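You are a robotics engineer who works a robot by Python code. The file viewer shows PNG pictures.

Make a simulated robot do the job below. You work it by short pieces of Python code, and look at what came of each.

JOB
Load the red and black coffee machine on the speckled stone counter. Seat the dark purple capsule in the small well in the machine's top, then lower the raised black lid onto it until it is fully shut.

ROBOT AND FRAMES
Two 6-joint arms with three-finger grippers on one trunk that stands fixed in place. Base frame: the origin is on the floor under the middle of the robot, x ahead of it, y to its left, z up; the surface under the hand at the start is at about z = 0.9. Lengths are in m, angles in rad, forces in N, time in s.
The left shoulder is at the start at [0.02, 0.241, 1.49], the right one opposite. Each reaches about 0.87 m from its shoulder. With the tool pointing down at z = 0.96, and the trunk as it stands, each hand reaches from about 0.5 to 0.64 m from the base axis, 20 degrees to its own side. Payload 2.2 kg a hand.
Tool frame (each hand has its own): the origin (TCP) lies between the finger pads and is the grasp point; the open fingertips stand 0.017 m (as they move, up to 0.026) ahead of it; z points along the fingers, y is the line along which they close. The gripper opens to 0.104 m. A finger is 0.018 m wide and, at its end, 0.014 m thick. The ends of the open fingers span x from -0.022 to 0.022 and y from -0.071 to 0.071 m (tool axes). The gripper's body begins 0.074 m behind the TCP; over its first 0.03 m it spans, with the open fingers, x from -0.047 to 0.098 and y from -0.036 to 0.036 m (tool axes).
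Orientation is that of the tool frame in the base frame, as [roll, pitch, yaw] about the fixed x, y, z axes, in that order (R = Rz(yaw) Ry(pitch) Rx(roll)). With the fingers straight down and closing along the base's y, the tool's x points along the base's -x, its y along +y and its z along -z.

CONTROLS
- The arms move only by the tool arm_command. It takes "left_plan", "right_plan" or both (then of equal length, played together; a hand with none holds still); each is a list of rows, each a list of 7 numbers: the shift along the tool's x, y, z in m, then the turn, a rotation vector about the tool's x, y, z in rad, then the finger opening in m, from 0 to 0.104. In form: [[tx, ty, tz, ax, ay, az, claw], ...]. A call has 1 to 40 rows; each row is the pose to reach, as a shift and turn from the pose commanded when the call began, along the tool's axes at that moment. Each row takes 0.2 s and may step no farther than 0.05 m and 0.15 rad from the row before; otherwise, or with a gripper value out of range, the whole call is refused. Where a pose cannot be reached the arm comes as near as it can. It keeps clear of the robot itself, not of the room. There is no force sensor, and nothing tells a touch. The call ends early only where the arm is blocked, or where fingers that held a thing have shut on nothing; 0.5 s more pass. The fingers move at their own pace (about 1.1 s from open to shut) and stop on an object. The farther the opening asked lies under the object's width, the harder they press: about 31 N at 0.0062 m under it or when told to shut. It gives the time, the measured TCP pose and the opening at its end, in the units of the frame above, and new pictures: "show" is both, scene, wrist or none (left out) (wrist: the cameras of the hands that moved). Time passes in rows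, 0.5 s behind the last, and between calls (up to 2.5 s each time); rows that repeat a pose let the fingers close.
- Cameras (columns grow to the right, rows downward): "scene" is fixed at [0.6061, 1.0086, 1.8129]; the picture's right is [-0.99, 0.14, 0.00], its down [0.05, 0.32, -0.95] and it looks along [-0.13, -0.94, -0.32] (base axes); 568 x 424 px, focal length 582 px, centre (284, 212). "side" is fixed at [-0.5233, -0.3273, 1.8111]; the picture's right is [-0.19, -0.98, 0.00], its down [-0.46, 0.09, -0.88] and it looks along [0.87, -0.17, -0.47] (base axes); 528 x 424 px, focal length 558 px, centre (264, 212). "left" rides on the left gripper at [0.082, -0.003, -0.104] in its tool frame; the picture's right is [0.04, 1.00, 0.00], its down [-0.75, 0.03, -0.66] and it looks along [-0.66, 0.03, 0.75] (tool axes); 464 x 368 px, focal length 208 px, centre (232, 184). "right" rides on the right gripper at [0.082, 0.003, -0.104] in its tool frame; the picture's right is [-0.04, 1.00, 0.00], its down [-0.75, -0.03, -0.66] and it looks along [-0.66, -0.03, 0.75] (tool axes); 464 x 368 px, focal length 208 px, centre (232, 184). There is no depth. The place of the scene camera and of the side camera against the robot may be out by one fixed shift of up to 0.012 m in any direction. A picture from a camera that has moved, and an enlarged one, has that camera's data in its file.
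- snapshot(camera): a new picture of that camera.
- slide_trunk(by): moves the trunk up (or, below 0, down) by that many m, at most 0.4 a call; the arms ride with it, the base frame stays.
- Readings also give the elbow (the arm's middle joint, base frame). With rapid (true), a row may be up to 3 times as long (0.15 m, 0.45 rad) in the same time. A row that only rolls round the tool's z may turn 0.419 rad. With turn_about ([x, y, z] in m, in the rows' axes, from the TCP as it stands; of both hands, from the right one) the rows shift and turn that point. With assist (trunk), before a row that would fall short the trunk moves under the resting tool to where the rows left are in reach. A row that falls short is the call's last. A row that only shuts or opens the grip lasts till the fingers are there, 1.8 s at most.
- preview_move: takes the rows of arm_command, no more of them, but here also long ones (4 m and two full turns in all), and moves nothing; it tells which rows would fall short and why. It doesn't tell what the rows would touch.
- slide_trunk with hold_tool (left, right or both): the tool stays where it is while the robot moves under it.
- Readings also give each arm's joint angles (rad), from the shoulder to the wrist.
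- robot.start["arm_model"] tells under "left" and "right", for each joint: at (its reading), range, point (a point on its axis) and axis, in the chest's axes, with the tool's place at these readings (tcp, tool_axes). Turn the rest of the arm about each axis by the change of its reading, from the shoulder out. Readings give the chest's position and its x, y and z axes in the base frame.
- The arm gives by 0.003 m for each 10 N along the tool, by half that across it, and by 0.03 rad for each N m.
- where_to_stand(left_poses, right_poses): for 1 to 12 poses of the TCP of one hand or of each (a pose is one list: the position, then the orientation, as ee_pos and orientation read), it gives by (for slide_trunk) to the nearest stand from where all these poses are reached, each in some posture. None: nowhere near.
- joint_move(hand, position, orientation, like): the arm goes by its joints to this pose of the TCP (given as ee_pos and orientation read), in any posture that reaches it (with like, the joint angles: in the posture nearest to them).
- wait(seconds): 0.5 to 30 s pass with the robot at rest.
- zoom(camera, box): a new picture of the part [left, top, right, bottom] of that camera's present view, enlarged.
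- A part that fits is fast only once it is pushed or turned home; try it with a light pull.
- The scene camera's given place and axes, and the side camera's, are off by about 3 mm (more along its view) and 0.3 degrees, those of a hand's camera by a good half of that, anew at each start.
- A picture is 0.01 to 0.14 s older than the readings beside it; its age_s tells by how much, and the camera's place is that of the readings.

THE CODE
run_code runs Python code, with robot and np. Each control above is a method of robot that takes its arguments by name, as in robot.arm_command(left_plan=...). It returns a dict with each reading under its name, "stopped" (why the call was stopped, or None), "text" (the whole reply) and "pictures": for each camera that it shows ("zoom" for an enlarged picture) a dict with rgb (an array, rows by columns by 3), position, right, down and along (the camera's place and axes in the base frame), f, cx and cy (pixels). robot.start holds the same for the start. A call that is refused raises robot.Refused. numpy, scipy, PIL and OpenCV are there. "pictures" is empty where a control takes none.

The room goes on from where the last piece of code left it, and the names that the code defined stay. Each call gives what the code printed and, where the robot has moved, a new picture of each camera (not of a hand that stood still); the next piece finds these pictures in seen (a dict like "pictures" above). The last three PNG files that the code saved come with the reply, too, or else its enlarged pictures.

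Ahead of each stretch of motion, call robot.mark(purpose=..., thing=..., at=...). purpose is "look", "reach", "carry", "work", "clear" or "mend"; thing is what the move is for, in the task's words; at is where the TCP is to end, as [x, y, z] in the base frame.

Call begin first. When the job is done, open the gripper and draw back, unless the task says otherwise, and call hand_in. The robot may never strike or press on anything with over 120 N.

Request:
begin()

```text
The code runs in /workdir/runs/start0.
t: 0.0
left_ee_pos: [0.4348, 0.6672, 1.4767]
left_orientation: [3.141, 0.0, -3.142]
left_opening: 0.1038
left_joint angles: [-0.545, 2.307, 0.0, 0.855, -0.686, 1.553, 2.634]
left_elbow: [0.1678, 0.4939, 1.6685]
right_ee_pos: [0.434, -0.4883, 1.4781]
right_orientation: [3.142, -0.001, -3.141]
right_opening: 0.1039
right_joint angles: [-0.267, 2.454, 0.0, 1.515, 2.463, -1.346, -0.037]
right_elbow: [0.1187, -0.4584, 1.7398]
trunk travel left (down, up): [-0.682, 0.06]
chest position: [0.001, 0.001, 1.4896]
chest axes: [[1.0, 0.0, -0.0012], [0.0, 1.0, -0.0001], [0.0012, 0.0001, 1.0]]
at 0 s; pictures: scene, right, left, side
```

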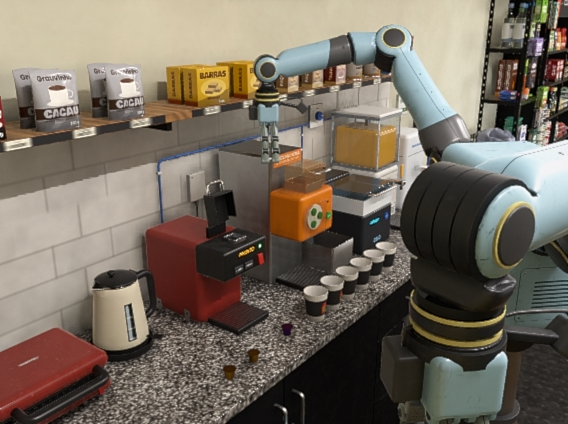

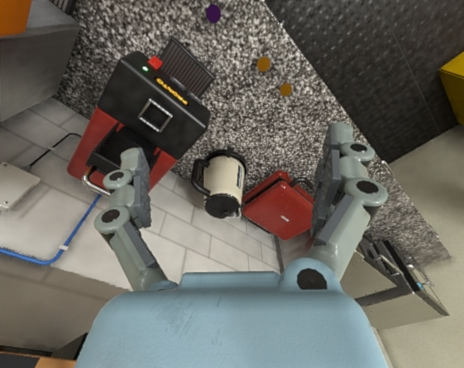

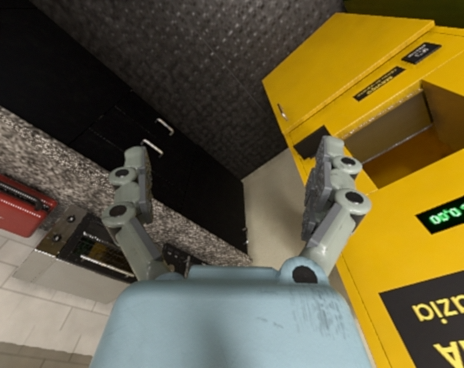

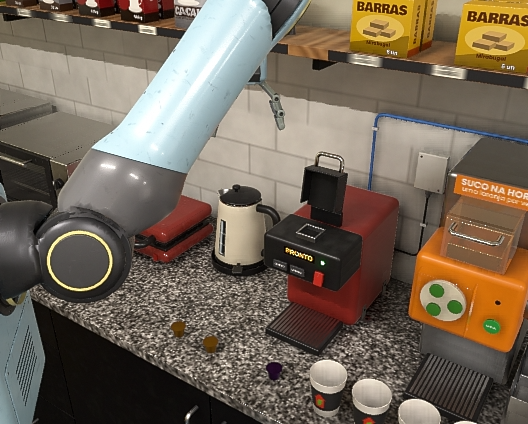

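```python
print(robot.start.keys())
print(robot.start['arm_model'])
for k,p in robot.start['pictures'].items():
    print(k, {a:b for a,b in p.items() if a!='rgb'})
z1=robot.zoom(camera='side',box=[260,140,400,260])
z2=robot.zoom(camera='scene',box=[170,170,290,290])
z3=robot.zoom(camera='right',box=[60,30,220,210])
print(z1['text'])
```

```text
dict_keys(['stopped', 'text', 't', 'left_ee_pos', 'left_orientation', 'left_opening', 'left_joint angles', 'left_elbow', 'right_ee_pos', 'right_orientation', 'right_opening', 'right_joint angles', 'right_elbow', 'trunk travel left (down, up)', 'chest position', 'chest axes', 'pictures', 'arm_model'])
{'left': {'at': [-0.54524, 2.3068, 0.0, 0.85539, -0.68626, 1.55404, 2.63318], 'range': [[-1.15192, 2.96706], [-0.40143, 2.56563], [0.0, 0.0], [0.03491, 2.51327], [-2.86234, 2.86234], [-2.00713, 2.00713], [-3.00197, 3.00197]], 'point': [[0.0195, 0.1701, 0.0003], [0.0195, 0.2411, 0.0003], [0.0553, 0.3174, 0.0594], [0.165, 0.4954, 0.1816], [0.2445, 0.5617, 0.2036], [0.4327, 0.6664, 0.2004], [0.4328, 0.6665, 0.1454]], 'axis': [[0.0, -1.0, -0.0001], [0.8551, 0.0, -0.5184], [0.0, 0.0, 0.0], [-0.3842, 0.6714, -0.6337], [-0.8738, -0.4861, 0.0147], [-0.4862, 0.8739, -0.0002], [-0.0019, -0.0008, 1.0]], 'slides': [False, False, False, False, False, False, False], 'tcp': [0.4331, 0.6666, -0.0117], 'tool_axes': [[-1.0, 0.0008, -0.0019], [0.0008, 1.0, 0.0008], [0.0019, 0.0008, -1.0]]}, 'right': {'at': [-0.26738, 2.45463, 0.0, 1.51529, 2.46318, -1.34547, -0.0363], 'range': [[-1.15192, 2.96706], [-0.40143, 2.56563], [0.0, 0.0], [0.03491, 2.51327], [-2.86234, 2.86234], [-2.00713, 2.00713], [-3.00197, 3.00197]], 'point': [[0.0195, -0.1703, 0.0002], [0.0195, -0.2413, 0.0002], [0.0405, -0.3066, 0.077], [0.1189, -0.459, 0.2481], [0.2222, -0.4818, 0.2487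], [0.4321, -0.4894, 0.2008], [0.4322, -0.4894, 0.1458]], 'axis': [[0.0, -1.0, -0.0001], [-0.9645, 0.0, 0.264], [0.0, 0.0, 0.0], [0.1674, 0.7731, 0.6118], [0.9744, -0.0352, -0.2222], [-0.0361, -0.9993, 0.0], [0.0013, -0.0001, -1.0]], 'slides': [False, False, False, False, False, False, False], 'tcp': [0.4324, -0.4894, -0.0113], 'tool_axes': [[-1.0, -0.0002, -0.0013], [-0.0002, 1.0, -0.0001], [0.0013, -0.0001, -1.0]]}}
scene {'position': array([0.6061, 1.0086, 1.8129]), 'right': array([-0.9898,  0.1426,  0.    ]), 'down': array([ 0.0462,  0.321 , -0.9459]), 'along': array([-0.1348, -0.9363, -0.3244]), 'f': 582.5, 'cx': 284.0, 'cy': 212.0, 'age_s': 0.027}
right {'position': array([ 0.352 , -0.4877,  1.5808]), 'right': array([3.890e-02, 9.992e-01, 3.000e-04]), 'down': array([ 0.754 , -0.0297,  0.6562]), 'along': array([ 0.6557, -0.0252, -0.7546]), 'f': 207.8, 'cx': 232.0, 'cy': 184.0, 'age_s': 0.021}
left {'position': array([0.3518, 0.6628, 1.5814]), 'right': array([-0.04  ,  0.9992,  0.001 ]), 'down': array([0.7532, 0.0294, 0.6572]), 'along': array([ 0.6567,  0.0271, -0.7538]), 'f': 207.8, 'cx': 232.0, 'cy': 184.0, 'age_s': 0.021}
side {'position': array([-0.5233, -0.3273,  1.8111]), 'right': array([-0.1909, -0.9816,  0.    ]), 'down': array([-0.4614,  0.0897, -0.8827]), 'along': array([ 0.8664, -0.1685, -0.47  ]), 'f': 557.5, 'cx': 264.0, 'cy': 212.0, 'age_s': 0.017}
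3.53 times; it has an f, cx and cy of its own
at 0 s; pictures: 002_zoom.png, 003_zoom.png, 004_zoom.png
```

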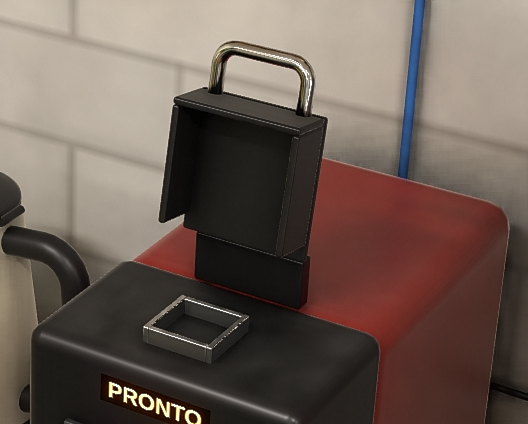

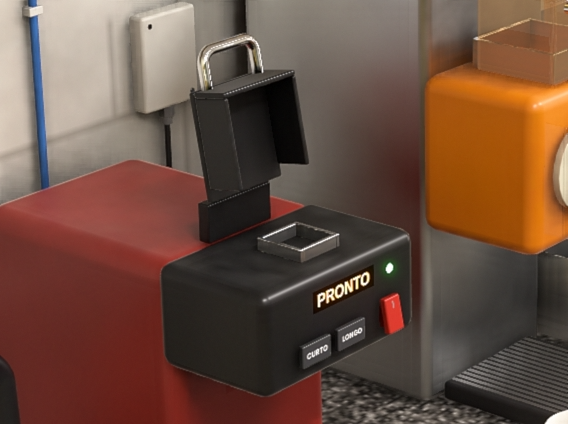

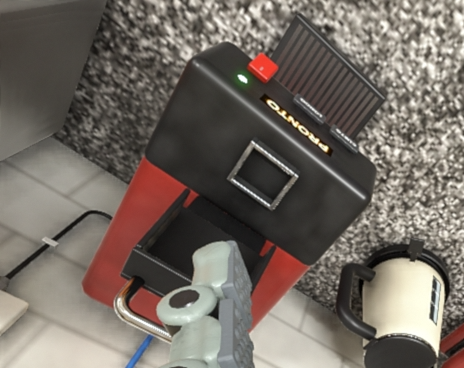

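```python
from PIL import Image, ImageDraw
import cv2
from scipy.spatial.transform import Rotation as Rot
def ray(p,u,v):
    d=p['along']+p['right']*(u-p['cx'])/p['f']+p['down']*(v-p['cy'])/p['f']
    return np.array(p['position']),d/np.linalg.norm(d)
def tri(*obs):
    A=np.zeros((3,3));b=np.zeros(3);rs=[]
    for p,u,v in obs:
        o,d=ray(p,u,v);M=np.eye(3)-np.outer(d,d);A+=M;b+=M@o;rs.append((o,M))
    x=np.linalg.solve(A,b)
    return x,[round(float(np.linalg.norm(M@(x-o))),4) for o,M in rs]
def proj(p,X):
    d=np.array(X)-p['position']
    return np.array([p['cx']+p['f']*(d@p['right'])/(d@p['along']),p['cy']+p['f']*(d@p['down'])/(d@p['along'])])
def atz(p,u,v,z):
    o,d=ray(p,u,v);return o+d*(z-o[2])/d[2]
def Z(cam,box):
    return robot.zoom(camera=cam,box=box)['pictures']['zoom']
A1,A2,A3=[z['pictures']['zoom'] for z in (z1,z2,z3)]
C1=Z('side',[245,345,305,393])
C2=Z('scene',[257,306,317,351])
C3=Z('right',[188,0,238,40])
```

```text
at 0 s; pictures: 005_zoom.png, 006_zoom.png, 007_zoom.png
```

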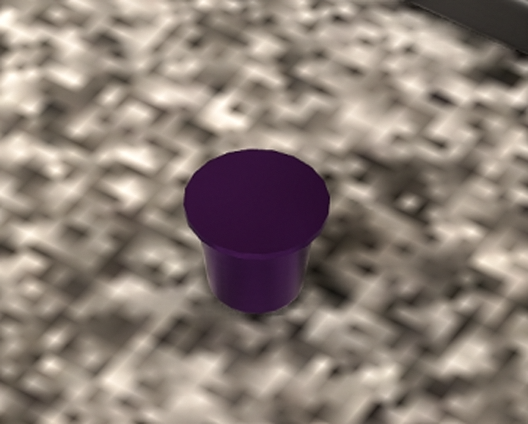

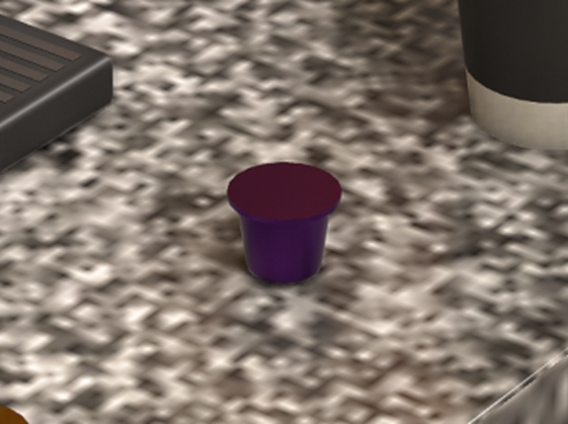

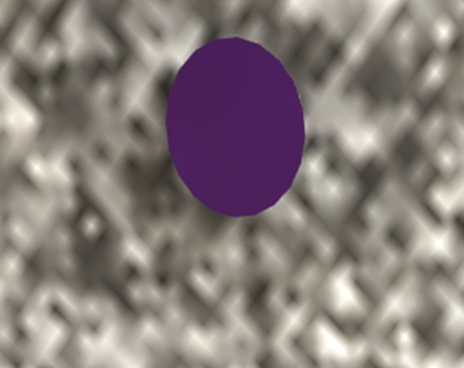

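```python
W1=Z('side',[282,208,342,256])
W2=Z('scene',[203,215,263,260])
W3=Z('right',[124,90,184,138])
```

```text
at 0 s; pictures: 008_zoom.png, 009_zoom.png, 010_zoom.png
```

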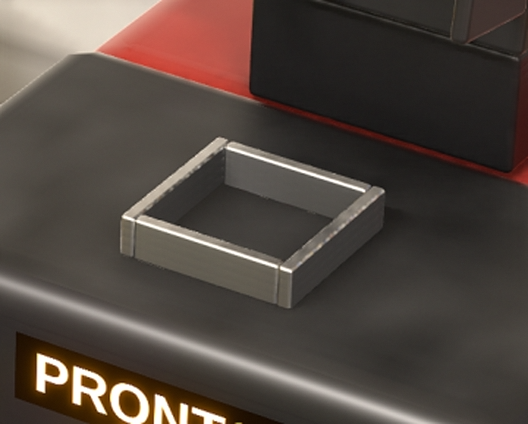

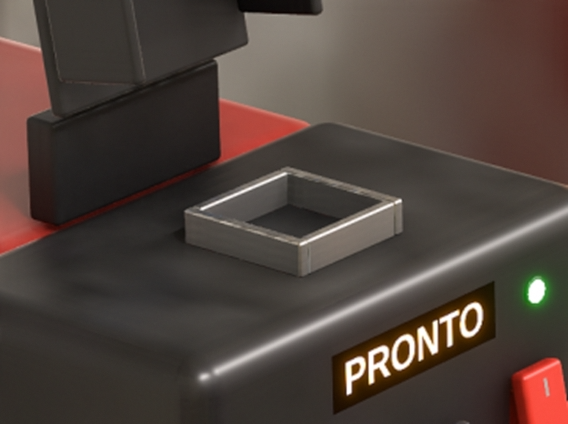

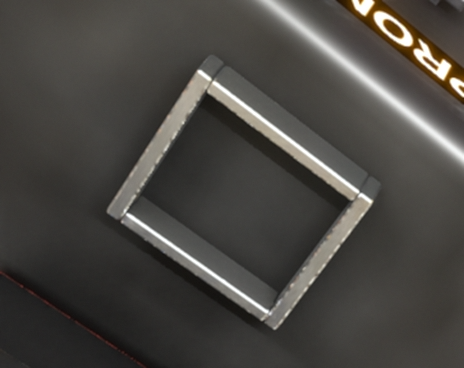

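```python
wc={'FL':[(121,216),(301,243),(374,197)],'FR':[(291,268),(402,199),(199,68)],'BR':[(385,189),(288,167),(107,212)],'BL':[(221,137),(185,210),(274,330)]}
WP={}
for k,v in wc.items():
    o=[(p,*uv) for p,uv in zip((W1,W2,W3),v)]
    WP[k],e=tri(*o)
    print(k,WP[k].round(4),e, tri(o[0],o[1])[0].round(4),tri(o[0],o[2])[0].round(4),tri(o[1],o[2])[0].round(4))
print([np.linalg.norm(WP[a]-WP[b]) for a,b in (('FL','FR'),('FR','BR'),('BR','BL'),('BL','FL'))])
print(sum(WP.values())/4)
o=[(C1,257,201),(C2,284.5,190),(C3,235,127)]
print(tri(*o),tri(o[0],o[1]),tri(o[0],o[2]),tri(o[1],o[2]))
cap=tri(*o)[0]
for p,w in ((C1,146),(C2,114),(C3,138)):
    print(w/p['f']*((cap-p['position'])@p['along']))
L1=Z('side',[280,145,380,225])
L2=Z('scene',[178,173,268,241])
L3=Z('right',[70,115,170,205])
```

```text
FL [ 0.5216 -0.6074  1.1766] [0.0082, 0.0064, 0.0073] [ 0.5241 -0.602   1.1774] [ 0.5107 -0.604   1.1925] [ 0.5211 -0.6164  1.1663]
FR [ 0.4869 -0.6425  1.1771] [0.0083, 0.0075, 0.0076] [ 0.4897 -0.6371  1.1774] [ 0.4774 -0.6384  1.1931] [ 0.4862 -0.6536  1.165 ]
BR [ 0.5219 -0.6774  1.1769] [0.008, 0.0076, 0.0074] [ 0.524  -0.6719  1.1771] [ 0.5113 -0.6724  1.193 ] [ 0.5218 -0.6894  1.165 ]
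BL [ 0.5572 -0.6433  1.1764] [0.0081, 0.007, 0.0071] [ 0.5589 -0.6376  1.1771] [ 0.5454 -0.6389  1.1927] [ 0.5573 -0.6531  1.166 ]
[np.float64(0.0493039131073074), np.float64(0.049371777655109236), np.float64(0.0491289916017345), np.float64(0.05055424040070301)]
[ 0.52188947 -0.64267122  1.17671988]
(array([ 0.37567532, -0.52844876,  0.92243514]), [0.0082, 0.0065, 0.0081]) (array([ 0.37960621, -0.52388562,  0.9228745 ]), [0.0055, 0.0055]) (array([ 0.36990874, -0.52830361,  0.93867752]), [0.0045, 0.0045]) (array([ 0.37219409, -0.53510795,  0.9107394 ]), [0.0022, 0.0022])
0.03661794727597921
0.036539715932807255
0.03705549768094558
at 0 s; pictures: 011_zoom.png, 012_zoom.png, 013_zoom.png
```

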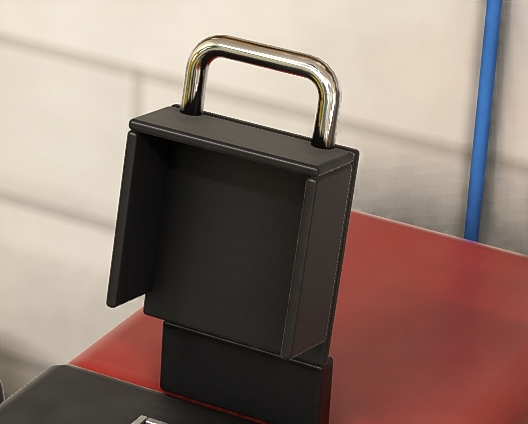

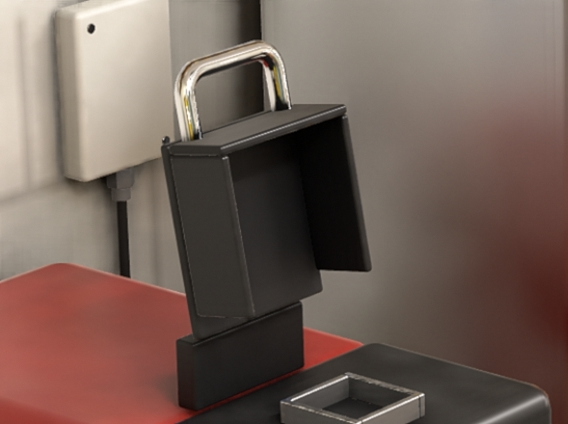

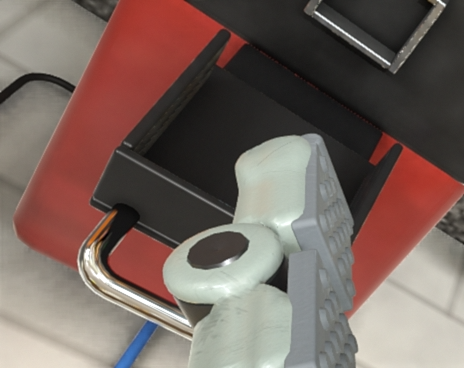

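```python
G1=Z('side',[225,55,325,135])
G2=Z('scene',[220,95,320,170])
tcp=np.array(robot.start['right_ee_pos'])
for n,p in (('g1',G1),('g2',G2)):
    im=Image.fromarray(p['rgb']).resize((p['rgb'].shape[1]*2,p['rgb'].shape[0]*2),Image.LANCZOS);d=ImageDraw.Draw(im)
    for off in ([0,0,0],[0,.052,-.017],[0,-.052,-.017],[0.022,-.052,-.017],[-0.022,-.052,-.017],[0.022,.052,-.017],[-0.022,.052,-.017]):
        u,v=proj(p,tcp+off)*2;d.ellipse([u-3,v-3,u+3,v+3],outline='red');print(n,off,u,v)
    im.save(n+'.png')
```

```text
g1 [0, 0, 0] 268.1995321048595 717.0180760619471
g1 [0, 0.052, -0.017] -28.758607198177344 830.6945103823058
g1 [0, -0.052, -0.017] 562.3326835853833 791.4702986016961
g1 [0.022, -0.052, -0.017] 536.0245007184114 750.2725439398242
g1 [-0.022, -0.052, -0.017] 589.6331251546774 834.2218979660344
g1 [0.022, 0.052, -0.017] -44.58941898652557 788.0718079052751
g1 [-0.022, 0.052, -0.017] -12.320174041266796 874.9531659081862
g2 [0, 0, 0] 541.0270672987435 585.0496736976878
g2 [0, 0.052, -0.017] 568.4334957266014 708.5117465455758
g2 [0, -0.052, -0.017] 516.5881459605442 607.7003754930357
g2 [0.022, -0.052, -0.017] 425.69324766891 610.5863589620612
g2 [-0.022, -0.052, -0.017] 607.1440893337979 604.8251541053764
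g2 [0.022, 0.052, -0.017] 471.6906581282503 711.7877129923315
g2 [-0.022, 0.052, -0.017] 664.79204393251 705.2487931464705
at 0 s; pictures: g1.png, g2.png
```

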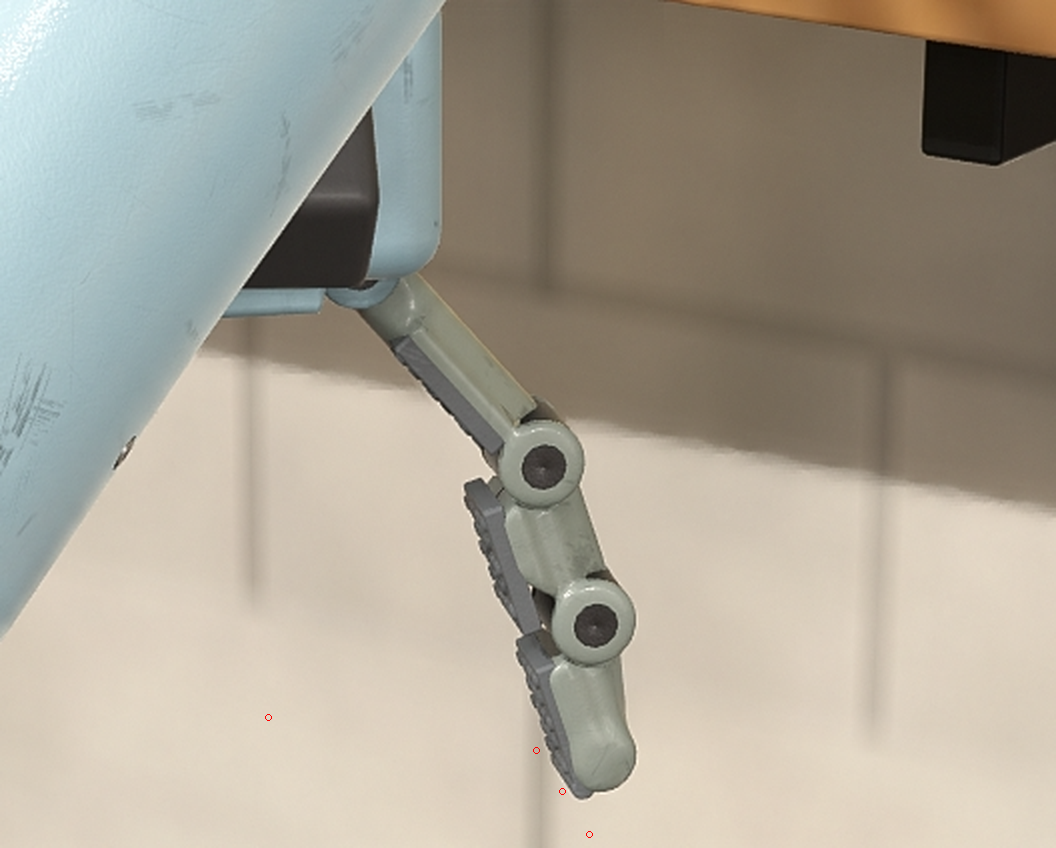

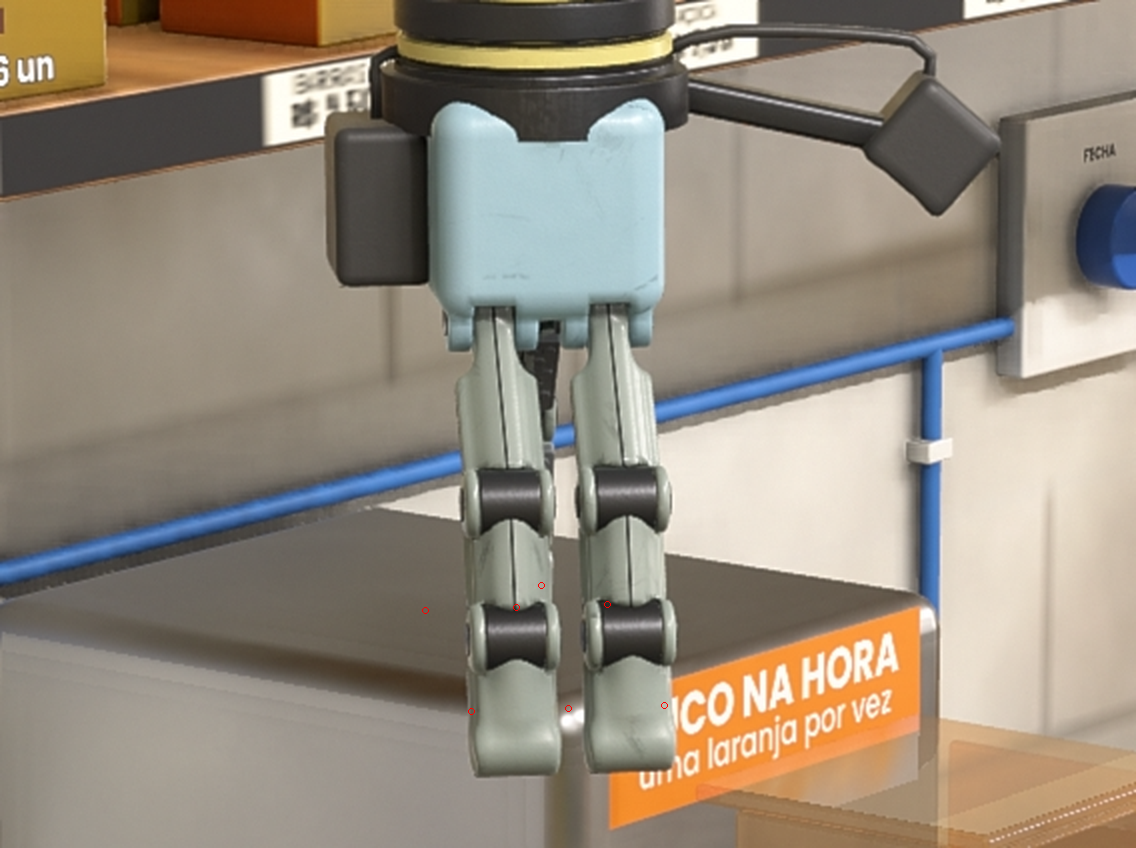

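```python
from scipy.optimize import least_squares
def Rm(o): return Rot.from_euler('xyz',o).as_matrix()
R0=Rm(robot.start['right_orientation'])
OBS=[] # (name, camtype, pic, u, v, Rtool, sigma_px)
def add(name,cam,p,u,v,Rt=None,s=2.0): OBS.append((name,cam,p,u,v,Rt if Rt is not None else R0,s))
for k,v in wc.items():
    for c,p,uv in zip(('side','scene','right'),(W1,W2,W3),v): add(k,c,p,*uv)
add('cap','side',C1,257,201);add('cap','scene',C2,284.5,190);add('cap','right',C3,235,127)
lid={'lipL':[(129,122),(222,147),None],'lipR':[(318,170),(346,106),(116,149)],'plL':[(175,104),(164,137),None],'plR':[(359,150),None,(91,202)],
'skL':[(108,305),(252,319),(401,146)],'skR':[(287,360),(371,270),(224,30)],'blkFL':[(164,323),(192,345),None],'blkFR':[(323,368),(303,304),None],'blkbFL':[(161,388),(194,410),None],'bar':[(265,54),(228,58),None]}
for k,v in lid.items():
    for c,p,uv in zip(('side','scene','right'),(L1,L2,L3),v):
        if uv: add(k,c,p,*uv,s=3)
FIX={'thumb':tcp+[0,-.054,-.017],'fing':tcp+[0,.066,-.016]}
add('thumb','side',G1,578/2,785/2,s=5);add('fing','scene',G2,574/2,774/2,s=5)
def corr(p,cam,x,Rt):
    i={'side':0,'scene':6,'right':12}[cam];dt=x[i:i+3];dr=x[i+3:i+6]
    if cam=='right': dt=Rt@dt;dr=Rt@dr
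    M=Rot.from_rotvec(dr).as_matrix();q=dict(p)
    q['position']=p['position']+dt
    for a in('right','down','along'):q[a]=M@p[a]
    return q
def bundle(verbose=True):
    names=sorted({o[0] for o in OBS}-set(FIX))
    X0=[tri(*[(o[2],o[3],o[4]) for o in OBS if o[0]==n])[0] for n in names]
    sig=np.r_[[.007]*3,[.004]*3,[.007]*3,[.004]*3,[.0018]*3,[.0028]*3]
    def res(x):
        P=dict(zip(names,x[18:].reshape(-1,3)));P.update(FIX);r=list(x[:18]/sig)
        for n,c,p,u,v,Rt,s in OBS: r+=list((proj(corr(p,c,x,Rt),P[n])-[u,v])/s)
        return np.array(r)
    s=least_squares(res,np.r_[np.zeros(18),np.ravel(X0)],x_scale=0.001)
    cov=np.linalg.inv(s.jac.T@s.jac);sd=np.sqrt(np.diag(cov))[18:].reshape(-1,3)
    P=dict(zip(names,s.x[18:].reshape(-1,3)))
    if verbose:
        print('cam',s.x[:18].reshape(3,6).round(4),'rms',np.sqrt(np.mean(s.fun[18:]**2)),np.abs(s.fun[18:]).max())
        for n,d in zip(names,sd):print(n,P[n].round(4),d.round(4))
    return P,s.x[:18]
P,cx_=bundle()
def frame(P):
    wcn=sum(P[k] for k in wc)/4
    r=(P['FR']-P['FL']+P['BR']-P['BL']);b=(P['BL']-P['FL']+P['BR']-P['FR'])
    r[2]=0;b[2]=0;b=b/np.linalg.norm(b)+np.cross([0,0,1],r/np.linalg.norm(r));b/=np.linalg.norm(b)
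    return wcn,b,np.cross(b,[0,0,1])
wcn,b,r=frame(P);print(wcn,b,r,np.degrees(np.arctan2(b[1],b[0])))
for k in P: d=P[k]-wcn;print(k,np.round([d@b,d@r,d[2]],4))
```

```text
cam [[-0.0045  0.0019  0.0002 -0.0024  0.0005 -0.0027]
 [-0.0015 -0.0044  0.0048 -0.0042  0.0018 -0.0005]
 [-0.0024  0.0035 -0.0001 -0.0029 -0.0014 -0.0021]] rms 0.42730274043073047 1.927013886720181
BL [ 0.553  -0.6414  1.1843] [0.0019 0.0018 0.0021]
BR [ 0.5183 -0.6755  1.1845] [0.0019 0.0019 0.0021]
FL [ 0.5176 -0.6058  1.1846] [0.0018 0.0017 0.002 ]
FR [ 0.4835 -0.6408  1.1849] [0.0018 0.0018 0.0021]
bar [ 0.5709 -0.6927  1.3425] [0.0024 0.0023 0.002 ]
blkFL [ 0.5939 -0.6612  1.2073] [0.0024 0.0024 0.0024]
blkFR [ 0.5381 -0.7168  1.2073] [0.0024 0.0024 0.0024]
blkbFL [ 0.5944 -0.6614  1.1738] [0.0024 0.0024 0.0025]
cap [ 0.3727 -0.5281  0.9314] [0.0019 0.0019 0.0029]
lipL [ 0.5762 -0.6364  1.3144] [0.0023 0.0022 0.002 ]
lipR [ 0.5143 -0.6995  1.3139] [0.0021 0.0022 0.002 ]
plL [ 0.6025 -0.6642  1.3106] [0.0024 0.0023 0.0021]
plR [ 0.5413 -0.726   1.3083] [0.0028 0.0026 0.0025]
skL [ 0.566  -0.6278  1.2327] [0.0022 0.002  0.0022]
skR [ 0.5053 -0.6892  1.2324] [0.0021 0.0022 0.0023]
[ 0.51809548 -0.64088649  1.18456391] [ 0.70787086 -0.70634188  0.        ] [-0.70634188 -0.70787086  0.        ] -44.93805445759814
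BL [ 0.0251 -0.0243 -0.0002]
BR [ 0.0246  0.0244 -0.0001]
FL [-0.0252 -0.0244  0.    ]
FR [-0.0245  0.0244  0.0003]
bar [ 0.074  -0.0006  0.1579]
blkFL [ 0.0681 -0.0392  0.0228]
blkFR [0.0678 0.0396 0.0227]
blkbFL [ 0.0685 -0.0394 -0.0107]
cap [-0.1826  0.0228 -0.2531]
lipL [ 0.0379 -0.0442  0.1299]
lipR [0.0387 0.0442 0.1293]
plL [ 0.0762 -0.0431  0.1261]
plR [0.0766 0.0439 0.1237]
skL [ 0.0247 -0.0431  0.0481]
skR [0.0251 0.0432 0.0478]
at 0 s; pictures: none, as the robot has not moved
```

```python
S=robot.start['pictures']
def cc(p,cam,Rt=None): return corr(p,cam,cx_,R0 if Rt is None else Rt)
up=np.array([0,0,1.])
def mf(X): d=np.array(X)-wcn;return np.round([d@b,d@r,d[2]],4)
sd,sc=cc(S['side'],'side'),cc(S['scene'],'scene')
cup=tri((sd,327,375),(sc,316,291));print('cup',cup,mf(cup[0]))
# shelf front edge: intersect the two view planes
def plane(p,a,c):
    o,d1=ray(p,*a);_,d2=ray(p,*c);n=np.cross(d1,d2);return n/np.linalg.norm(n),o
def edge(obs):
    A=[];B=[]
    for p,u,v in obs:
        o,d=ray(p,u,v);n=np.cross(d,r);n/=np.linalg.norm(n);A.append([n@b,n[2]]);B.append(n@(o-wcn))
    return np.linalg.lstsq(np.array(A),np.array(B),rcond=None)[0]
print('shelf',edge([(sd,400,60),(sc,100,126),(cc(S['right'],'right'),40,357)]))
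for k,(a,c) in {'plate rear L':((145,313),(197,339)),'head FL':(None,None)}.items():
    if a: X=tri((cc(L1,'side'),*a),(cc(L2,'scene'),*c));print(k,mf(X[0]),X[1])
def Rtilt(deg):
    t=np.radians(deg);z=-up*np.cos(t)+b*np.sin(t);y=-r;return np.c_[np.cross(y,z),y,z]
def eul(R): return Rot.from_matrix(R).as_euler('xyz')
last=robot.start
def cur(): return np.array(last['right_ee_pos']),Rm(last['right_orientation'])
def rows(poses,ref=None):
    p0,Ra=ref or cur()
    return [[*map(float,Ra.T@(p-p0)),*map(float,Rot.from_matrix(Ra.T@R).as_rotvec()),float(g)] for p,R,g in poses]
def slerp(Ra,Rb,s): return Ra@Rot.from_rotvec(Rot.from_matrix(Ra.T@Rb).as_rotvec()*s).as_matrix()
def ease(n): 
    t=np.arange(1,n+1)/n;return t*t*(3-2*t)
Rg=Rtilt(14)
pre=P['cap']-Rg[:,2]*0.075
gr=P['cap']-Rg[:,2]*0.016
ov=wcn+up*0.045-Rg[:,2]*0.016
print(robot.preview_move(right_plan=rows([(pre,Rg,.06),(gr,Rg,.06),(gr+up*.3,Rg,.06),(ov,Rg,.06)]))['text'])
```

```text
cup (array([ 0.26731939, -0.6139538 ,  0.99727943]), [0.0018, 0.0018]) [-0.1965  0.1581 -0.1873]
shelf [0.3628866  0.31819791]
plate rear L [ 0.0597 -0.0445  0.0295] [0.0001, 0.0001]
right hand would fall short: row 1, 2, 3 (row 1: joint 1 at its end (1 is at the shoulder); short by 0.037 m and 0.07 rad; another posture of the arm reaches the last pose; with assist the robot looks for a place from which the rows are in reach)
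at 0 s; pictures: scene, side
```

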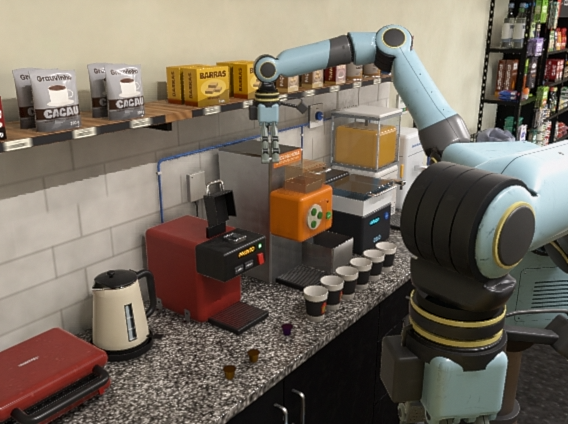

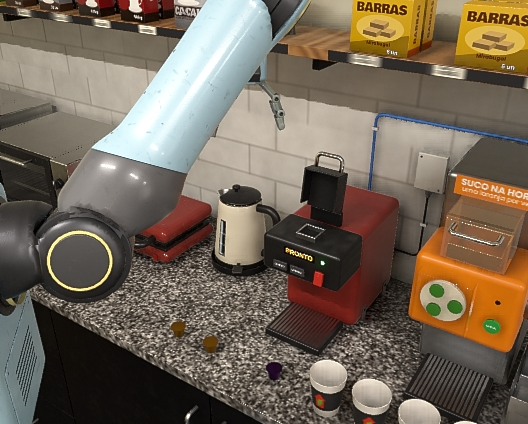

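```python
AM=robot.start['arm_model']['right']
q_at=np.array(AM['at']);rng=np.array(AM['range']);pts=np.array(AM['point']);axs=np.array(AM['axis'])
T_at=np.array(AM['tool_axes']).T
cp=np.array(robot.start['chest position']);CA=np.array(robot.start['chest axes']).T
J=[0,1,3,4,5,6]
def fk(q,dz=0,full=False):
    R=np.eye(3);t=np.zeros(3);js=[]
    for i in range(7):
        js.append(cp+[0,0,dz]+CA@(R@pts[i]+t))
        if i==2: continue
        M=Rot.from_rotvec(axs[i]/np.linalg.norm(axs[i])*(q[i]-q_at[i])).as_matrix()
        t=t+R@(pts[i]-M@pts[i]);R=R@M
    p=cp+[0,0,dz]+CA@(R@np.array(AM['tcp'])+t);Ro=CA@R@T_at
    return (p,Ro,js) if full else (p,Ro)
def ik(p,R,q0,dz=0):
    def f(x):
        q=np.zeros(7);q[J]=x;a,B=fk(q,dz);return np.r_[a-p,0.3*Rot.from_matrix(R.T@B).as_rotvec()]
    s=least_squares(f,np.clip(np.array(q0)[J],rng[J,0]+1e-4,rng[J,1]-1e-4),bounds=(rng[J,0],rng[J,1]),max_nfev=60)
    q=np.zeros(7);q[J]=s.x;return q,np.linalg.norm(s.fun)
def allik(p,R,dz=0,n=30):
    out=[];g=np.random.default_rng(0)
    for _ in range(n):
        q,e=ik(p,R,g.uniform(rng[:,0],rng[:,1]),dz)
        if e<1e-3 and all(np.abs(q-o).max()>.05 for o in out): out.append(q)
    return sorted(out,key=lambda q:(round(q[0],1),q[4]))
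print(fk(q_at)[0])
def Rlid(phi,sg):
    t=np.radians(phi);z=-(-b*np.cos(t)+up*np.sin(t));x=sg*r;return np.c_[x,np.cross(z,x),z]
H=wcn+0.056*b+0.027*up
def barp(a): t=np.radians(a);return H+0.132*(-b*np.cos(t)+up*np.sin(t))
keys={'start':(tcp,R0),'pre':(pre,Rg),'gr':(gr,Rg),'lift':(gr+up*.3+b*.06,Rg),'ov':(ov,Rg),'lid0+':(barp(98),Rlid(76,1)),'lid1+':(barp(-2),Rlid(25,1)),'lid0-':(barp(98),Rlid(76,-1)),'lid1-':(barp(-2),Rlid(25,-1))}
for k,(p,R) in keys.items():
    print(k)
    for q in allik(p,R): print('   ',q.round(2),'elbow',fk(q,0,True)[2][3].round(2))
```

```text
[ 0.43338644 -0.48840113  1.47783006]
start
    [-0.27  2.46  0.    1.51  2.47 -1.35 -0.04] elbow [ 0.12 -0.46  1.74]
pre
    [-0.18  0.82  0.    1.72 -2.53  1.34 -2.22] elbow [ 0.01 -0.49  1.25]
    [-0.18  0.82  0.    1.72  0.61 -1.34  0.93] elbow [ 0.01 -0.49  1.25]
gr
    [-0.1   0.68  0.    1.51 -2.63  1.25 -2.36] elbow [ 0.02 -0.46  1.22]
    [-0.1   0.68  0.    1.51  0.52 -1.25  0.78] elbow [ 0.02 -0.46  1.22]
lift
    [-0.36  1.87  0.    1.79 -1.6   1.04 -2.02] elbow [ 0.08 -0.57  1.57]
    [-0.35  1.87  0.    1.79  1.54 -1.04  1.12] elbow [ 0.08 -0.57  1.57]
    [ 0.15  1.27  0.    1.79 -2.04  1.64 -2.17] elbow [ 0.07 -0.57  1.39]
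    [ 0.15  1.27  0.    1.79  1.11 -1.64  0.97] elbow [ 0.07 -0.57  1.39]
ov
    [-0.92  2.33  0.    1.16 -0.71  0.75 -2.62] elbow [ 0.23 -0.49  1.61]
    [-0.92  2.33  0.    1.16  2.43 -0.75  0.52] elbow [ 0.23 -0.49  1.61]
    [ 0.75  0.81  0.    1.16 -2.62  1.79 -2.72] elbow [ 0.2  -0.49  1.34]
    [ 0.75  0.81  0.    1.16  0.52 -1.79  0.42] elbow [ 0.2  -0.49  1.34]
lid0+
lid1+
    [-0.95  2.15  0.    1.95  0.13 -1.15  1.02] elbow [ 0.19 -0.53  1.57]
    [-0.17  0.99  0.    1.95 -0.1  -1.17 -0.26] elbow [ 0.02 -0.53  1.3 ]
lid0-
lid1-
    [-0.95  2.15  0.    1.95  0.13 -1.15 -2.13] elbow [ 0.19 -0.53  1.57]
    [-0.17  0.99  0.    1.95 -0.1  -1.17  2.88] elbow [ 0.02 -0.53  1.3 ]
at 0 s; pictures: none, as the robot has not moved
```

```python
qd=[-0.18,0.82,0,1.72,0.61,-1.34,0.93]
for h in (0.09,0.13):
    p=P['cap']-Rg[:,2]*h
    q1,e=ik(p,Rg,qd);print(h,q1.round(3),e)
    for s in np.linspace(0,1,11):
        a,B,js=fk(q_at+(q1-q_at)*s,0,True);print('  ',round(s,1),mf(a),'z',np.round([B[:,2]@b,B[:,2]@r,B[2,2]],2),'wrist',mf(js[5]),'elbow',mf(js[3]))
for phi in (70,65,60,55,50):
    print(phi,[q.round(2) for q in allik(barp(98),Rlid(phi,1))])
    print('   pre',[q.round(2) for q in allik(barp(98)-Rlid(phi,1)[:,2]*.06,Rlid(phi,1))])
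# orange machine near corner
for nm,a,c in (('orange knob',(443,301),(316,216)),('orange TL',(418,258),(298,197)),('tray FL',(266,333),(238,331)),('tray FR',(318,351),(268,314))):
    X=tri((sd,*a),(sc,*c));print(nm,mf(X[0]),X[1])
```

```text
0.09 [-0.198  0.866  0.     1.771  0.645 -1.361  0.965] 1.4009740271770006e-08
   0.0 [-0.1677 -0.0481  0.2933] z [ 0.  0. -1.] wrist [-0.1677 -0.0481  0.5054] elbow [-0.4109  0.1516  0.553 ]
   0.1 [-0.1493 -0.0061  0.2492] z [ 0.    0.03 -1.  ] wrist [-0.1495 -0.0116  0.4612] elbow [-0.3913  0.1875  0.5172]
   0.2 [-0.137   0.029   0.2007] z [ 0.01  0.05 -1.  ] wrist [-0.138   0.019   0.4126] elbow [-0.3769  0.2194  0.4757]
   0.3 [-0.1303  0.0563  0.1493] z [ 0.01  0.06 -1.  ] wrist [-0.1334  0.0431  0.361 ] elbow [-0.3681  0.2466  0.4296]
   0.4 [-0.1289  0.0753  0.0965] z [ 0.03  0.07 -1.  ] wrist [-0.1353  0.0603  0.308 ] elbow [-0.3651  0.2683  0.38  ]
   0.5 [-0.1324  0.0858  0.0439] z [ 0.05  0.07 -1.  ] wrist [-0.1433  0.0705  0.2551] elbow [-0.3677  0.284   0.3281]
   0.6 [-0.1402  0.0878 -0.0071] z [ 0.08  0.07 -0.99] wrist [-0.1571  0.0736  0.2039] elbow [-0.3761  0.2931  0.2753]
   0.7 [-0.152   0.0817 -0.0548] z [ 0.11  0.06 -0.99] wrist [-0.176   0.0698  0.1556] elbow [-0.39    0.2955  0.2229]
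   0.8 [-0.167   0.0681 -0.098 ] z [ 0.15  0.04 -0.99] wrist [-0.1993  0.0597  0.1115] elbow [-0.409   0.2912  0.1722]
   0.9 [-0.1846  0.0481 -0.1353] z [ 0.2   0.02 -0.98] wrist [-0.2261  0.0438  0.0726] elbow [-0.4326  0.2802  0.1246]
   1.0 [-0.2044  0.0228 -0.1658] z [ 0.24  0.   -0.97] wrist [-0.2557  0.0229  0.04  ] elbow [-0.4604  0.2629  0.0813]
0.13 [-0.25   1.002  0.     1.892  0.743 -1.382  1.082] 1.5106188080259358e-12
   0.0 [-0.1677 -0.0481  0.2933] z [ 0.  0. -1.] wrist [-0.1677 -0.0481  0.5054] elbow [-0.4109  0.1516  0.553 ]
   0.1 [-0.1546 -0.0092  0.2483] z [-0.01  0.04 -1.  ] wrist [-0.1528 -0.0172  0.4603] elbow [-0.3921  0.1838  0.5201]
   0.2 [-0.1469  0.0231  0.2009] z [-0.01  0.07 -1.  ] wrist [-0.1444  0.0085  0.4125] elbow [-0.3778  0.2131  0.4825]
   0.3 [-0.1439  0.0481  0.1521] z [-0.01  0.09 -1.  ] wrist [-0.1424  0.0288  0.3633] elbow [-0.3685  0.2388  0.4409]
   0.4 [-0.1453  0.0655  0.1032] z [ 0.01  0.1  -0.99] wrist [-0.1465  0.0434  0.3141] elbow [-0.3643  0.2604  0.3962]
   0.5 [-0.1504  0.0753  0.0553] z [ 0.03  0.11 -0.99] wrist [-0.1561  0.0524  0.2661] elbow [-0.3652  0.2773  0.3495]
   0.6 [-0.1587  0.0774  0.0097] z [ 0.06  0.1  -0.99] wrist [-0.1708  0.0558  0.2204] elbow [-0.3712  0.2893  0.3016]
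   0.7 [-0.1699  0.0724 -0.0323] z [ 0.09  0.09 -0.99] wrist [-0.1898  0.0541  0.178 ] elbow [-0.3822  0.2961  0.2535]
   0.8 [-0.1832  0.0609 -0.0698] z [ 0.14  0.06 -0.99] wrist [-0.2124  0.0477  0.1399] elbow [-0.398   0.2975  0.2063]
   0.9 [-0.1981  0.044  -0.1016] z [ 0.19  0.03 -0.98] wrist [-0.2378  0.0371  0.1066] elbow [-0.4183  0.2935  0.1611]
   1.0 [-0.214   0.0228 -0.127 ] z [ 0.24  0.   -0.97] wrist [-0.2654  0.0229  0.0788] elbow [-0.4425  0.2842  0.1186]
70 [array([-1.04,  2.42,  0.  ,  0.68, -0.44,  0.98,  1.83]), array([-1.04,  2.42,  0.  ,  0.68,  2.7 , -0.98, -1.31]), array([ 1.25,  0.72,  0.  ,  0.68,  0.17, -1.65, -1.4 ])]
   pre [array([-0.84,  2.41,  0.  ,  0.82, -0.59,  1.03,  1.92]), array([-0.84,  2.41,  0.  ,  0.82,  2.55, -1.03, -1.23]), array([ 1.28,  0.73,  0.  ,  0.82,  0.16, -1.82, -1.39])]
65 [array([-0.94,  2.39,  0.  ,  0.86, -0.61,  0.82,  1.95]), array([-0.94,  2.39,  0.  ,  0.86,  2.53, -0.82, -1.19]), array([ 1.12,  0.75,  0.  ,  0.86,  0.23, -1.64, -1.35])]
   pre [array([-0.73,  2.38,  0.  ,  1.01, -0.78,  0.89,  2.06]), array([-0.73,  2.38,  0.  ,  1.01,  2.36, -0.89, -1.08]), array([ 1.15,  0.77,  0.  ,  1.01,  0.24, -1.82, -1.33])]
60 [array([-0.86,  2.37,  0.  ,  1.  , -0.8 ,  0.69,  2.1 ]), array([-0.86,  2.37,  0.  ,  1.  ,  2.35, -0.69, -1.04]), array([ 1.02,  0.78,  0.  ,  1.  , -2.86,  1.61,  1.85]), array([ 1.02,  0.78,  0.  ,  1.  ,  0.28, -1.61, -1.29])]
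   pre [array([-0.64,  2.34,  0.  ,  1.17, -0.99,  0.78,  2.24]), array([-0.64,  2.34,  0.  ,  1.17,  2.15, -0.78, -0.91]), array([ 1.03,  0.81,  0.  ,  1.17, -2.83,  1.78,  1.88]), array([ 1.03,  0.81,  0.  ,  1.17,  0.31, -1.78, -1.26])]
55 [array([-0.81,  2.34,  0.  ,  1.11, -1.02,  0.59,  2.29]), array([-0.81,  2.34,  0.  ,  1.12,  2.12, -0.59, -0.85]), array([ 0.92,  0.8 ,  0.  ,  1.11, -2.83,  1.56,  1.91]), array([ 0.92,  0.8 ,  0.  ,  1.12,  0.31, -1.56, -1.23])]
   pre [array([-0.58,  2.29,  0.  ,  1.3 , -1.23,  0.71,  2.43]), array([-0.58,  2.29,  0.  ,  1.3 ,  1.91, -0.71, -0.71]), array([ 0.92,  0.85,  0.  ,  1.3 , -2.78,  1.73,  1.96]), array([ 0.92,  0.85,  0.  ,  1.3 ,  0.36, -1.73, -1.19])]
50 [array([-0.77,  2.31,  0.  ,  1.21, -1.29,  0.52,  2.53]), array([-0.77,  2.31,  0.  ,  1.21,  1.85, -0.52, -0.61]), array([ 0.83,  0.83,  0.  ,  1.21, -2.81,  1.49,  1.97]), array([ 0.83,  0.83,  0.  ,  1.21,  0.33, -1.5 , -1.17])]
   pre [array([-0.53,  2.25,  0.  ,  1.41, -1.5 ,  0.67,  2.65]), array([-0.52,  2.25,  0.  ,  1.41,  1.64, -0.67, -0.49]), array([ 0.81,  0.89,  0.  ,  1.41, -2.75,  1.67,  2.03]), array([ 0.81,  0.89,  0.  ,  1.41,  0.39, -1.67, -1.11])]
orange knob [-0.0781  0.3272 -0.0083] [0.0001, 0.0001]
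orange TL [-0.0538  0.2629  0.0614] [0.0092, 0.0092]
tray FL [-0.0719 -0.07   -0.2701] [0.0055, 0.0055]
tray FR [-0.0702  0.0707 -0.2677] [0.0021, 0.0021]
at 0 s; pictures: none, as the robot has not moved
```

```python
pre=P['cap']-Rg[:,2]*0.105
q1,e=ik(pre,Rg,qd)
robot.mark(purpose='reach',thing='dark purple capsule',at=[float(x) for x in gr])
last=robot.joint_move(hand='right',position=[float(x) for x in pre],orientation=[float(x) for x in eul(Rg)],like=[float(x) for x in q1])
print(last['text'],pre,eul(Rg))
```

```text
t: 3.3
left_ee_pos: [0.4345, 0.6669, 1.4767]
left_orientation: [3.141, 0.0, -3.142]
left_opening: 0.1038
left_joint angles: [-0.543, 2.306, 0.0, 0.859, -0.688, 1.553, 2.635]
left_elbow: [0.1666, 0.4967, 1.6686]
right_ee_pos: [0.3539, -0.5095, 1.0327]
right_orientation: [3.141, 0.247, 2.356]
right_opening: 0.1039
right_joint angles: [-0.216, 0.908, 0.0, 1.82, 0.672, -1.375, 1.009]
right_elbow: [0.0049, -0.5129, 1.2778]
trunk travel left (down, up): [-0.682, 0.06]
chest position: [0.001, 0.0009, 1.4896]
chest axes: [[1.0, 0.0, -0.0012], [0.0, 1.0, 0.0], [0.0012, 0.0, 1.0]] [ 0.35474275 -0.51012857  1.03329561] [3.14159265 0.2443461  2.35727564]
at 3 s; pictures: scene, right, side
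```

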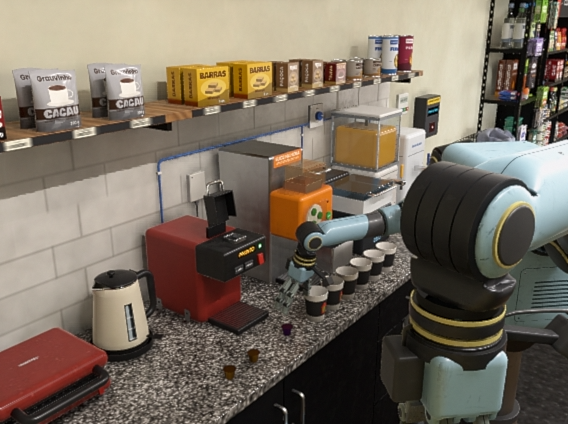

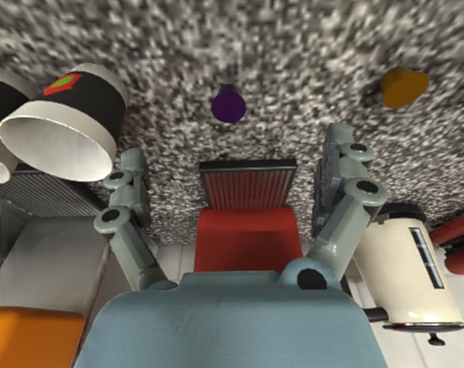

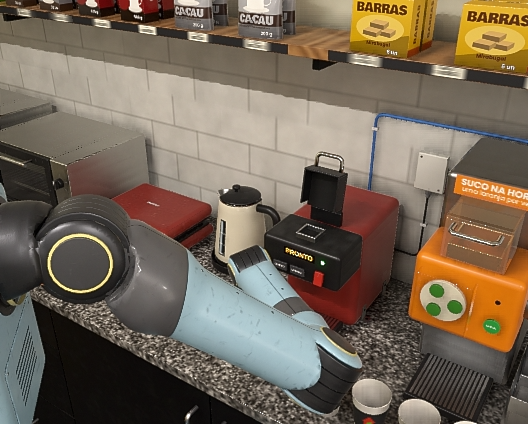

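```python
p1,R1=cur()
D1=Z('right',[188,70,268,134])
D2=Z('scene',[245,268,345,343])
D3=Z('right',[100,80,390,310])
print(proj(cc(D1,'right',R1),P['cap']),proj(D1,P['cap']))
```

```text
[225.15515999 214.09117419] [249.98938876 228.61805504]
at 3 s; pictures: 020_zoom.png, 021_zoom.png, 022_zoom.png
```

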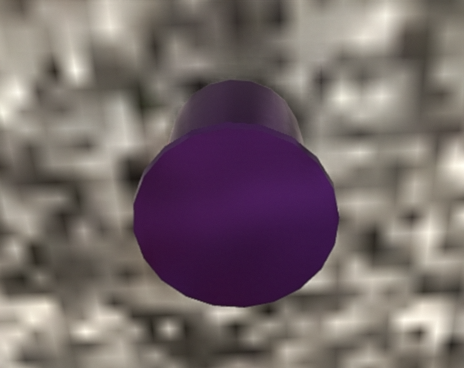

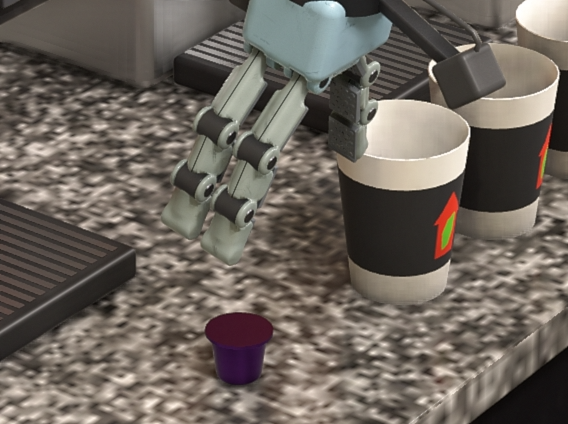

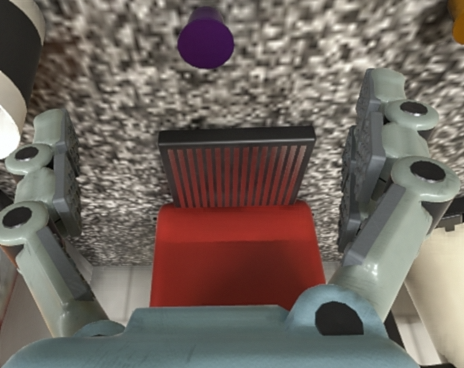

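```python
def fitcircle(p,uvs,z0,rad=None):
    Q=np.array([atz(p,u,v,z0) for u,v in uvs])[:,:2]
    s=least_squares(lambda x:np.linalg.norm(Q-x[:2],axis=1)-x[2],np.r_[Q.mean(0),.018],loss='soft_l1',f_scale=.0003)
    c=np.r_[s.x[:2],z0]
    if rad: c=p['position']+(c-p['position'])*rad/s.x[2]
    return c,s.x[2],np.std(s.fun)
def purple(p):
    a=p['rgb'].astype(float);m=((a[...,2]>a[...,1]*1.5+6)&(a[...,0]>a[...,1]*1.3)).astype(np.uint8)
    cs,_=cv2.findContours(m,cv2.RETR_EXTERNAL,cv2.CHAIN_APPROX_NONE);return max(cs,key=cv2.contourArea)[:,0,:]+0.5
c=purple(D1);c=c[c[:,1]>190]
X,rad,e=fitcircle(D1,c,0.93);print(X,rad,e,proj(D1,X),fitcircle(D1,c,0.93,.0184))
add('cap','right',D1,*proj(D1,X),Rt=R1,s=2)
def bundle(verbose=True):
    names=sorted({o[0] for o in OBS}-set(FIX))
    X0=[tri(*[(o[2],o[3],o[4]) for o in OBS if o[0]==n])[0] for n in names]
    poses=[]
    for o in OBS:
        if o[1]=='right' and not any(o[5] is a for a in poses): poses.append(o[5])
    sig=np.r_[[.007]*3,[.004]*3,[.007]*3,[.004]*3,[.0015]*3,[.0025]*3,np.tile([.0004]*3+[.001]*3,len(poses))];n0=len(sig)
    def res(x):
        P=dict(zip(names,x[n0:].reshape(-1,3)));P.update(FIX);r=list(x[:n0]/sig)
        for n,c,p,u,v,Rt,s in OBS:
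            y=x[:18].copy()
            if c=='right':
                i=[Rt is a for a in poses].index(True);y[12:]+=x[18+6*i:24+6*i]
            r+=list((proj(corr(p,c,y,Rt),P[n])-[u,v])/s)
        return np.array(r)
    s=least_squares(res,np.r_[np.zeros(n0),np.ravel(X0)],x_scale=0.001)
    cov=np.linalg.inv(s.jac.T@s.jac);sd=np.sqrt(np.diag(cov))[n0:].reshape(-1,3)
    P=dict(zip(names,s.x[n0:].reshape(-1,3)))
    if verbose:
        print('cam',s.x[:n0].reshape(-1,6).round(4),'rms',np.sqrt(np.mean(s.fun[n0:]**2)),np.abs(s.fun[n0:]).max())
        for n,d in zip(names,sd):print(n,P[n].round(4),d.round(4))
    return P,s.x[:18]
P,cx_=bundle();wcn,b,r=frame(P);print(wcn,b)
```

```text
[ 0.37091513 -0.52970369  0.93      ] 0.017900952656481783 9.75670608952371e-05 [236.1402927  223.63765166] (array([ 0.37333539, -0.53237731,  0.92488155]), np.float64(0.017900952656481783), np.float64(9.75670608952371e-05))
cam [[-0.0026  0.0016 -0.0007 -0.0025 -0.0001 -0.0033]
 [-0.0017 -0.0067  0.004  -0.0047  0.0006 -0.0007]
 [-0.0022  0.0021  0.0001 -0.0029 -0.0024 -0.0021]
 [-0.0002  0.0002 -0.     -0.0006 -0.0005 -0.0004]
 [ 0.0001 -0.0001  0.      0.0001  0.0001  0.0001]] rms 0.44364731351784725 2.216243289035151
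BL [ 0.5533 -0.642   1.1851] [0.0015 0.0018 0.0016]
BR [ 0.5186 -0.676   1.1852] [0.0014 0.0018 0.0016]
FL [ 0.5179 -0.6064  1.1853] [0.0013 0.0016 0.0016]
FR [ 0.4839 -0.6414  1.1856] [0.0013 0.0017 0.0016]
bar [ 0.571  -0.6931  1.3431] [0.002  0.0022 0.0018]
blkFL [ 0.5941 -0.6618  1.2081] [0.002  0.0023 0.002 ]
blkFR [ 0.5384 -0.7172  1.208 ] [0.002  0.0024 0.002 ]
blkbFL [ 0.5947 -0.6619  1.1746] [0.002  0.0023 0.0021]
cap [ 0.3737 -0.5287  0.9324] [0.0012 0.0017 0.0022]
lipL [ 0.5763 -0.6369  1.3151] [0.002  0.0021 0.0018]
lipR [ 0.5144 -0.6999  1.3145] [0.0017 0.0021 0.0018]
plL [ 0.6025 -0.6648  1.3113] [0.002  0.0022 0.0018]
plR [ 0.5413 -0.7263  1.3089] [0.0026 0.0026 0.0023]
skL [ 0.5662 -0.6284  1.2334] [0.0018 0.002  0.0019]
skR [ 0.5056 -0.6896  1.2331] [0.0017 0.0021 0.0019]
[ 0.51842982 -0.64143182  1.18532012] [ 0.7076662  -0.70654692  0.        ]
at 3 s; pictures: none, as the robot has not moved
```

```python
def purple(p):
    a=cv2.GaussianBlur(p['rgb'],(0,0),0.6).astype(float);m=((a[...,2]+a[...,0])>a[...,1]*2.9+4).astype(np.uint8)
    cs,_=cv2.findContours(m,cv2.RETR_EXTERNAL,cv2.CHAIN_APPROX_NONE);return max(cs,key=cv2.contourArea)[:,0,:]+0.5
ims=[]
for p,cam,Rt,sel in ((C1,'side',R0,lambda c:c[:,1]<205),(C2,'scene',R0,lambda c:c[:,1]<194),(C3,'right',R0,lambda c:c[:,1]>0),(D1,'right',R1,lambda c:c[:,1]>205)):
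    c=purple(p);q=cc(p,cam,Rt)
    X,rad,e=fitcircle(q,c[sel(c)],0.93);print(cam,X.round(4),rad,e,'w',np.ptp(c[:,0])+1,(np.ptp(c[:,0])+1)/q['f']*((X-q['position'])@q['along']))
    im=Image.fromarray(p['rgb']).resize((p['rgb'].shape[1]*2,p['rgb'].shape[0]*2),Image.LANCZOS);d=ImageDraw.Draw(im)
    for u,v in c[::6]*2:d.ellipse([u-1,v-1,u+1,v+1],fill='lime')
    m=c.mean(0)*2;ims.append(np.array(im.crop((int(m[0])-240,int(m[1])-240,int(m[0])+240,int(m[1])+240))))
Image.fromarray(np.vstack([np.hstack(ims[:2]),np.hstack(ims[2:])])).save('caps.png')
```

```text
side [ 0.3757 -0.5293  0.93  ] 0.018116868701453917 0.00011775907936055782 w 146.0 0.03658015612422736
scene [ 0.3732 -0.5317  0.93  ] 0.0179745072362715 0.0001966241210742398 w 113.0 0.036098489237001305
right [ 0.3738 -0.5293  0.93  ] 0.018084673343463253 0.00011833608076331803 w 139.0 0.03663393630508991
right [ 0.3751 -0.5299  0.93  ] 0.018001136745975747 0.00010347828283003519 w 206.0 0.03656066121989343
at 3 s; pictures: caps.png
```

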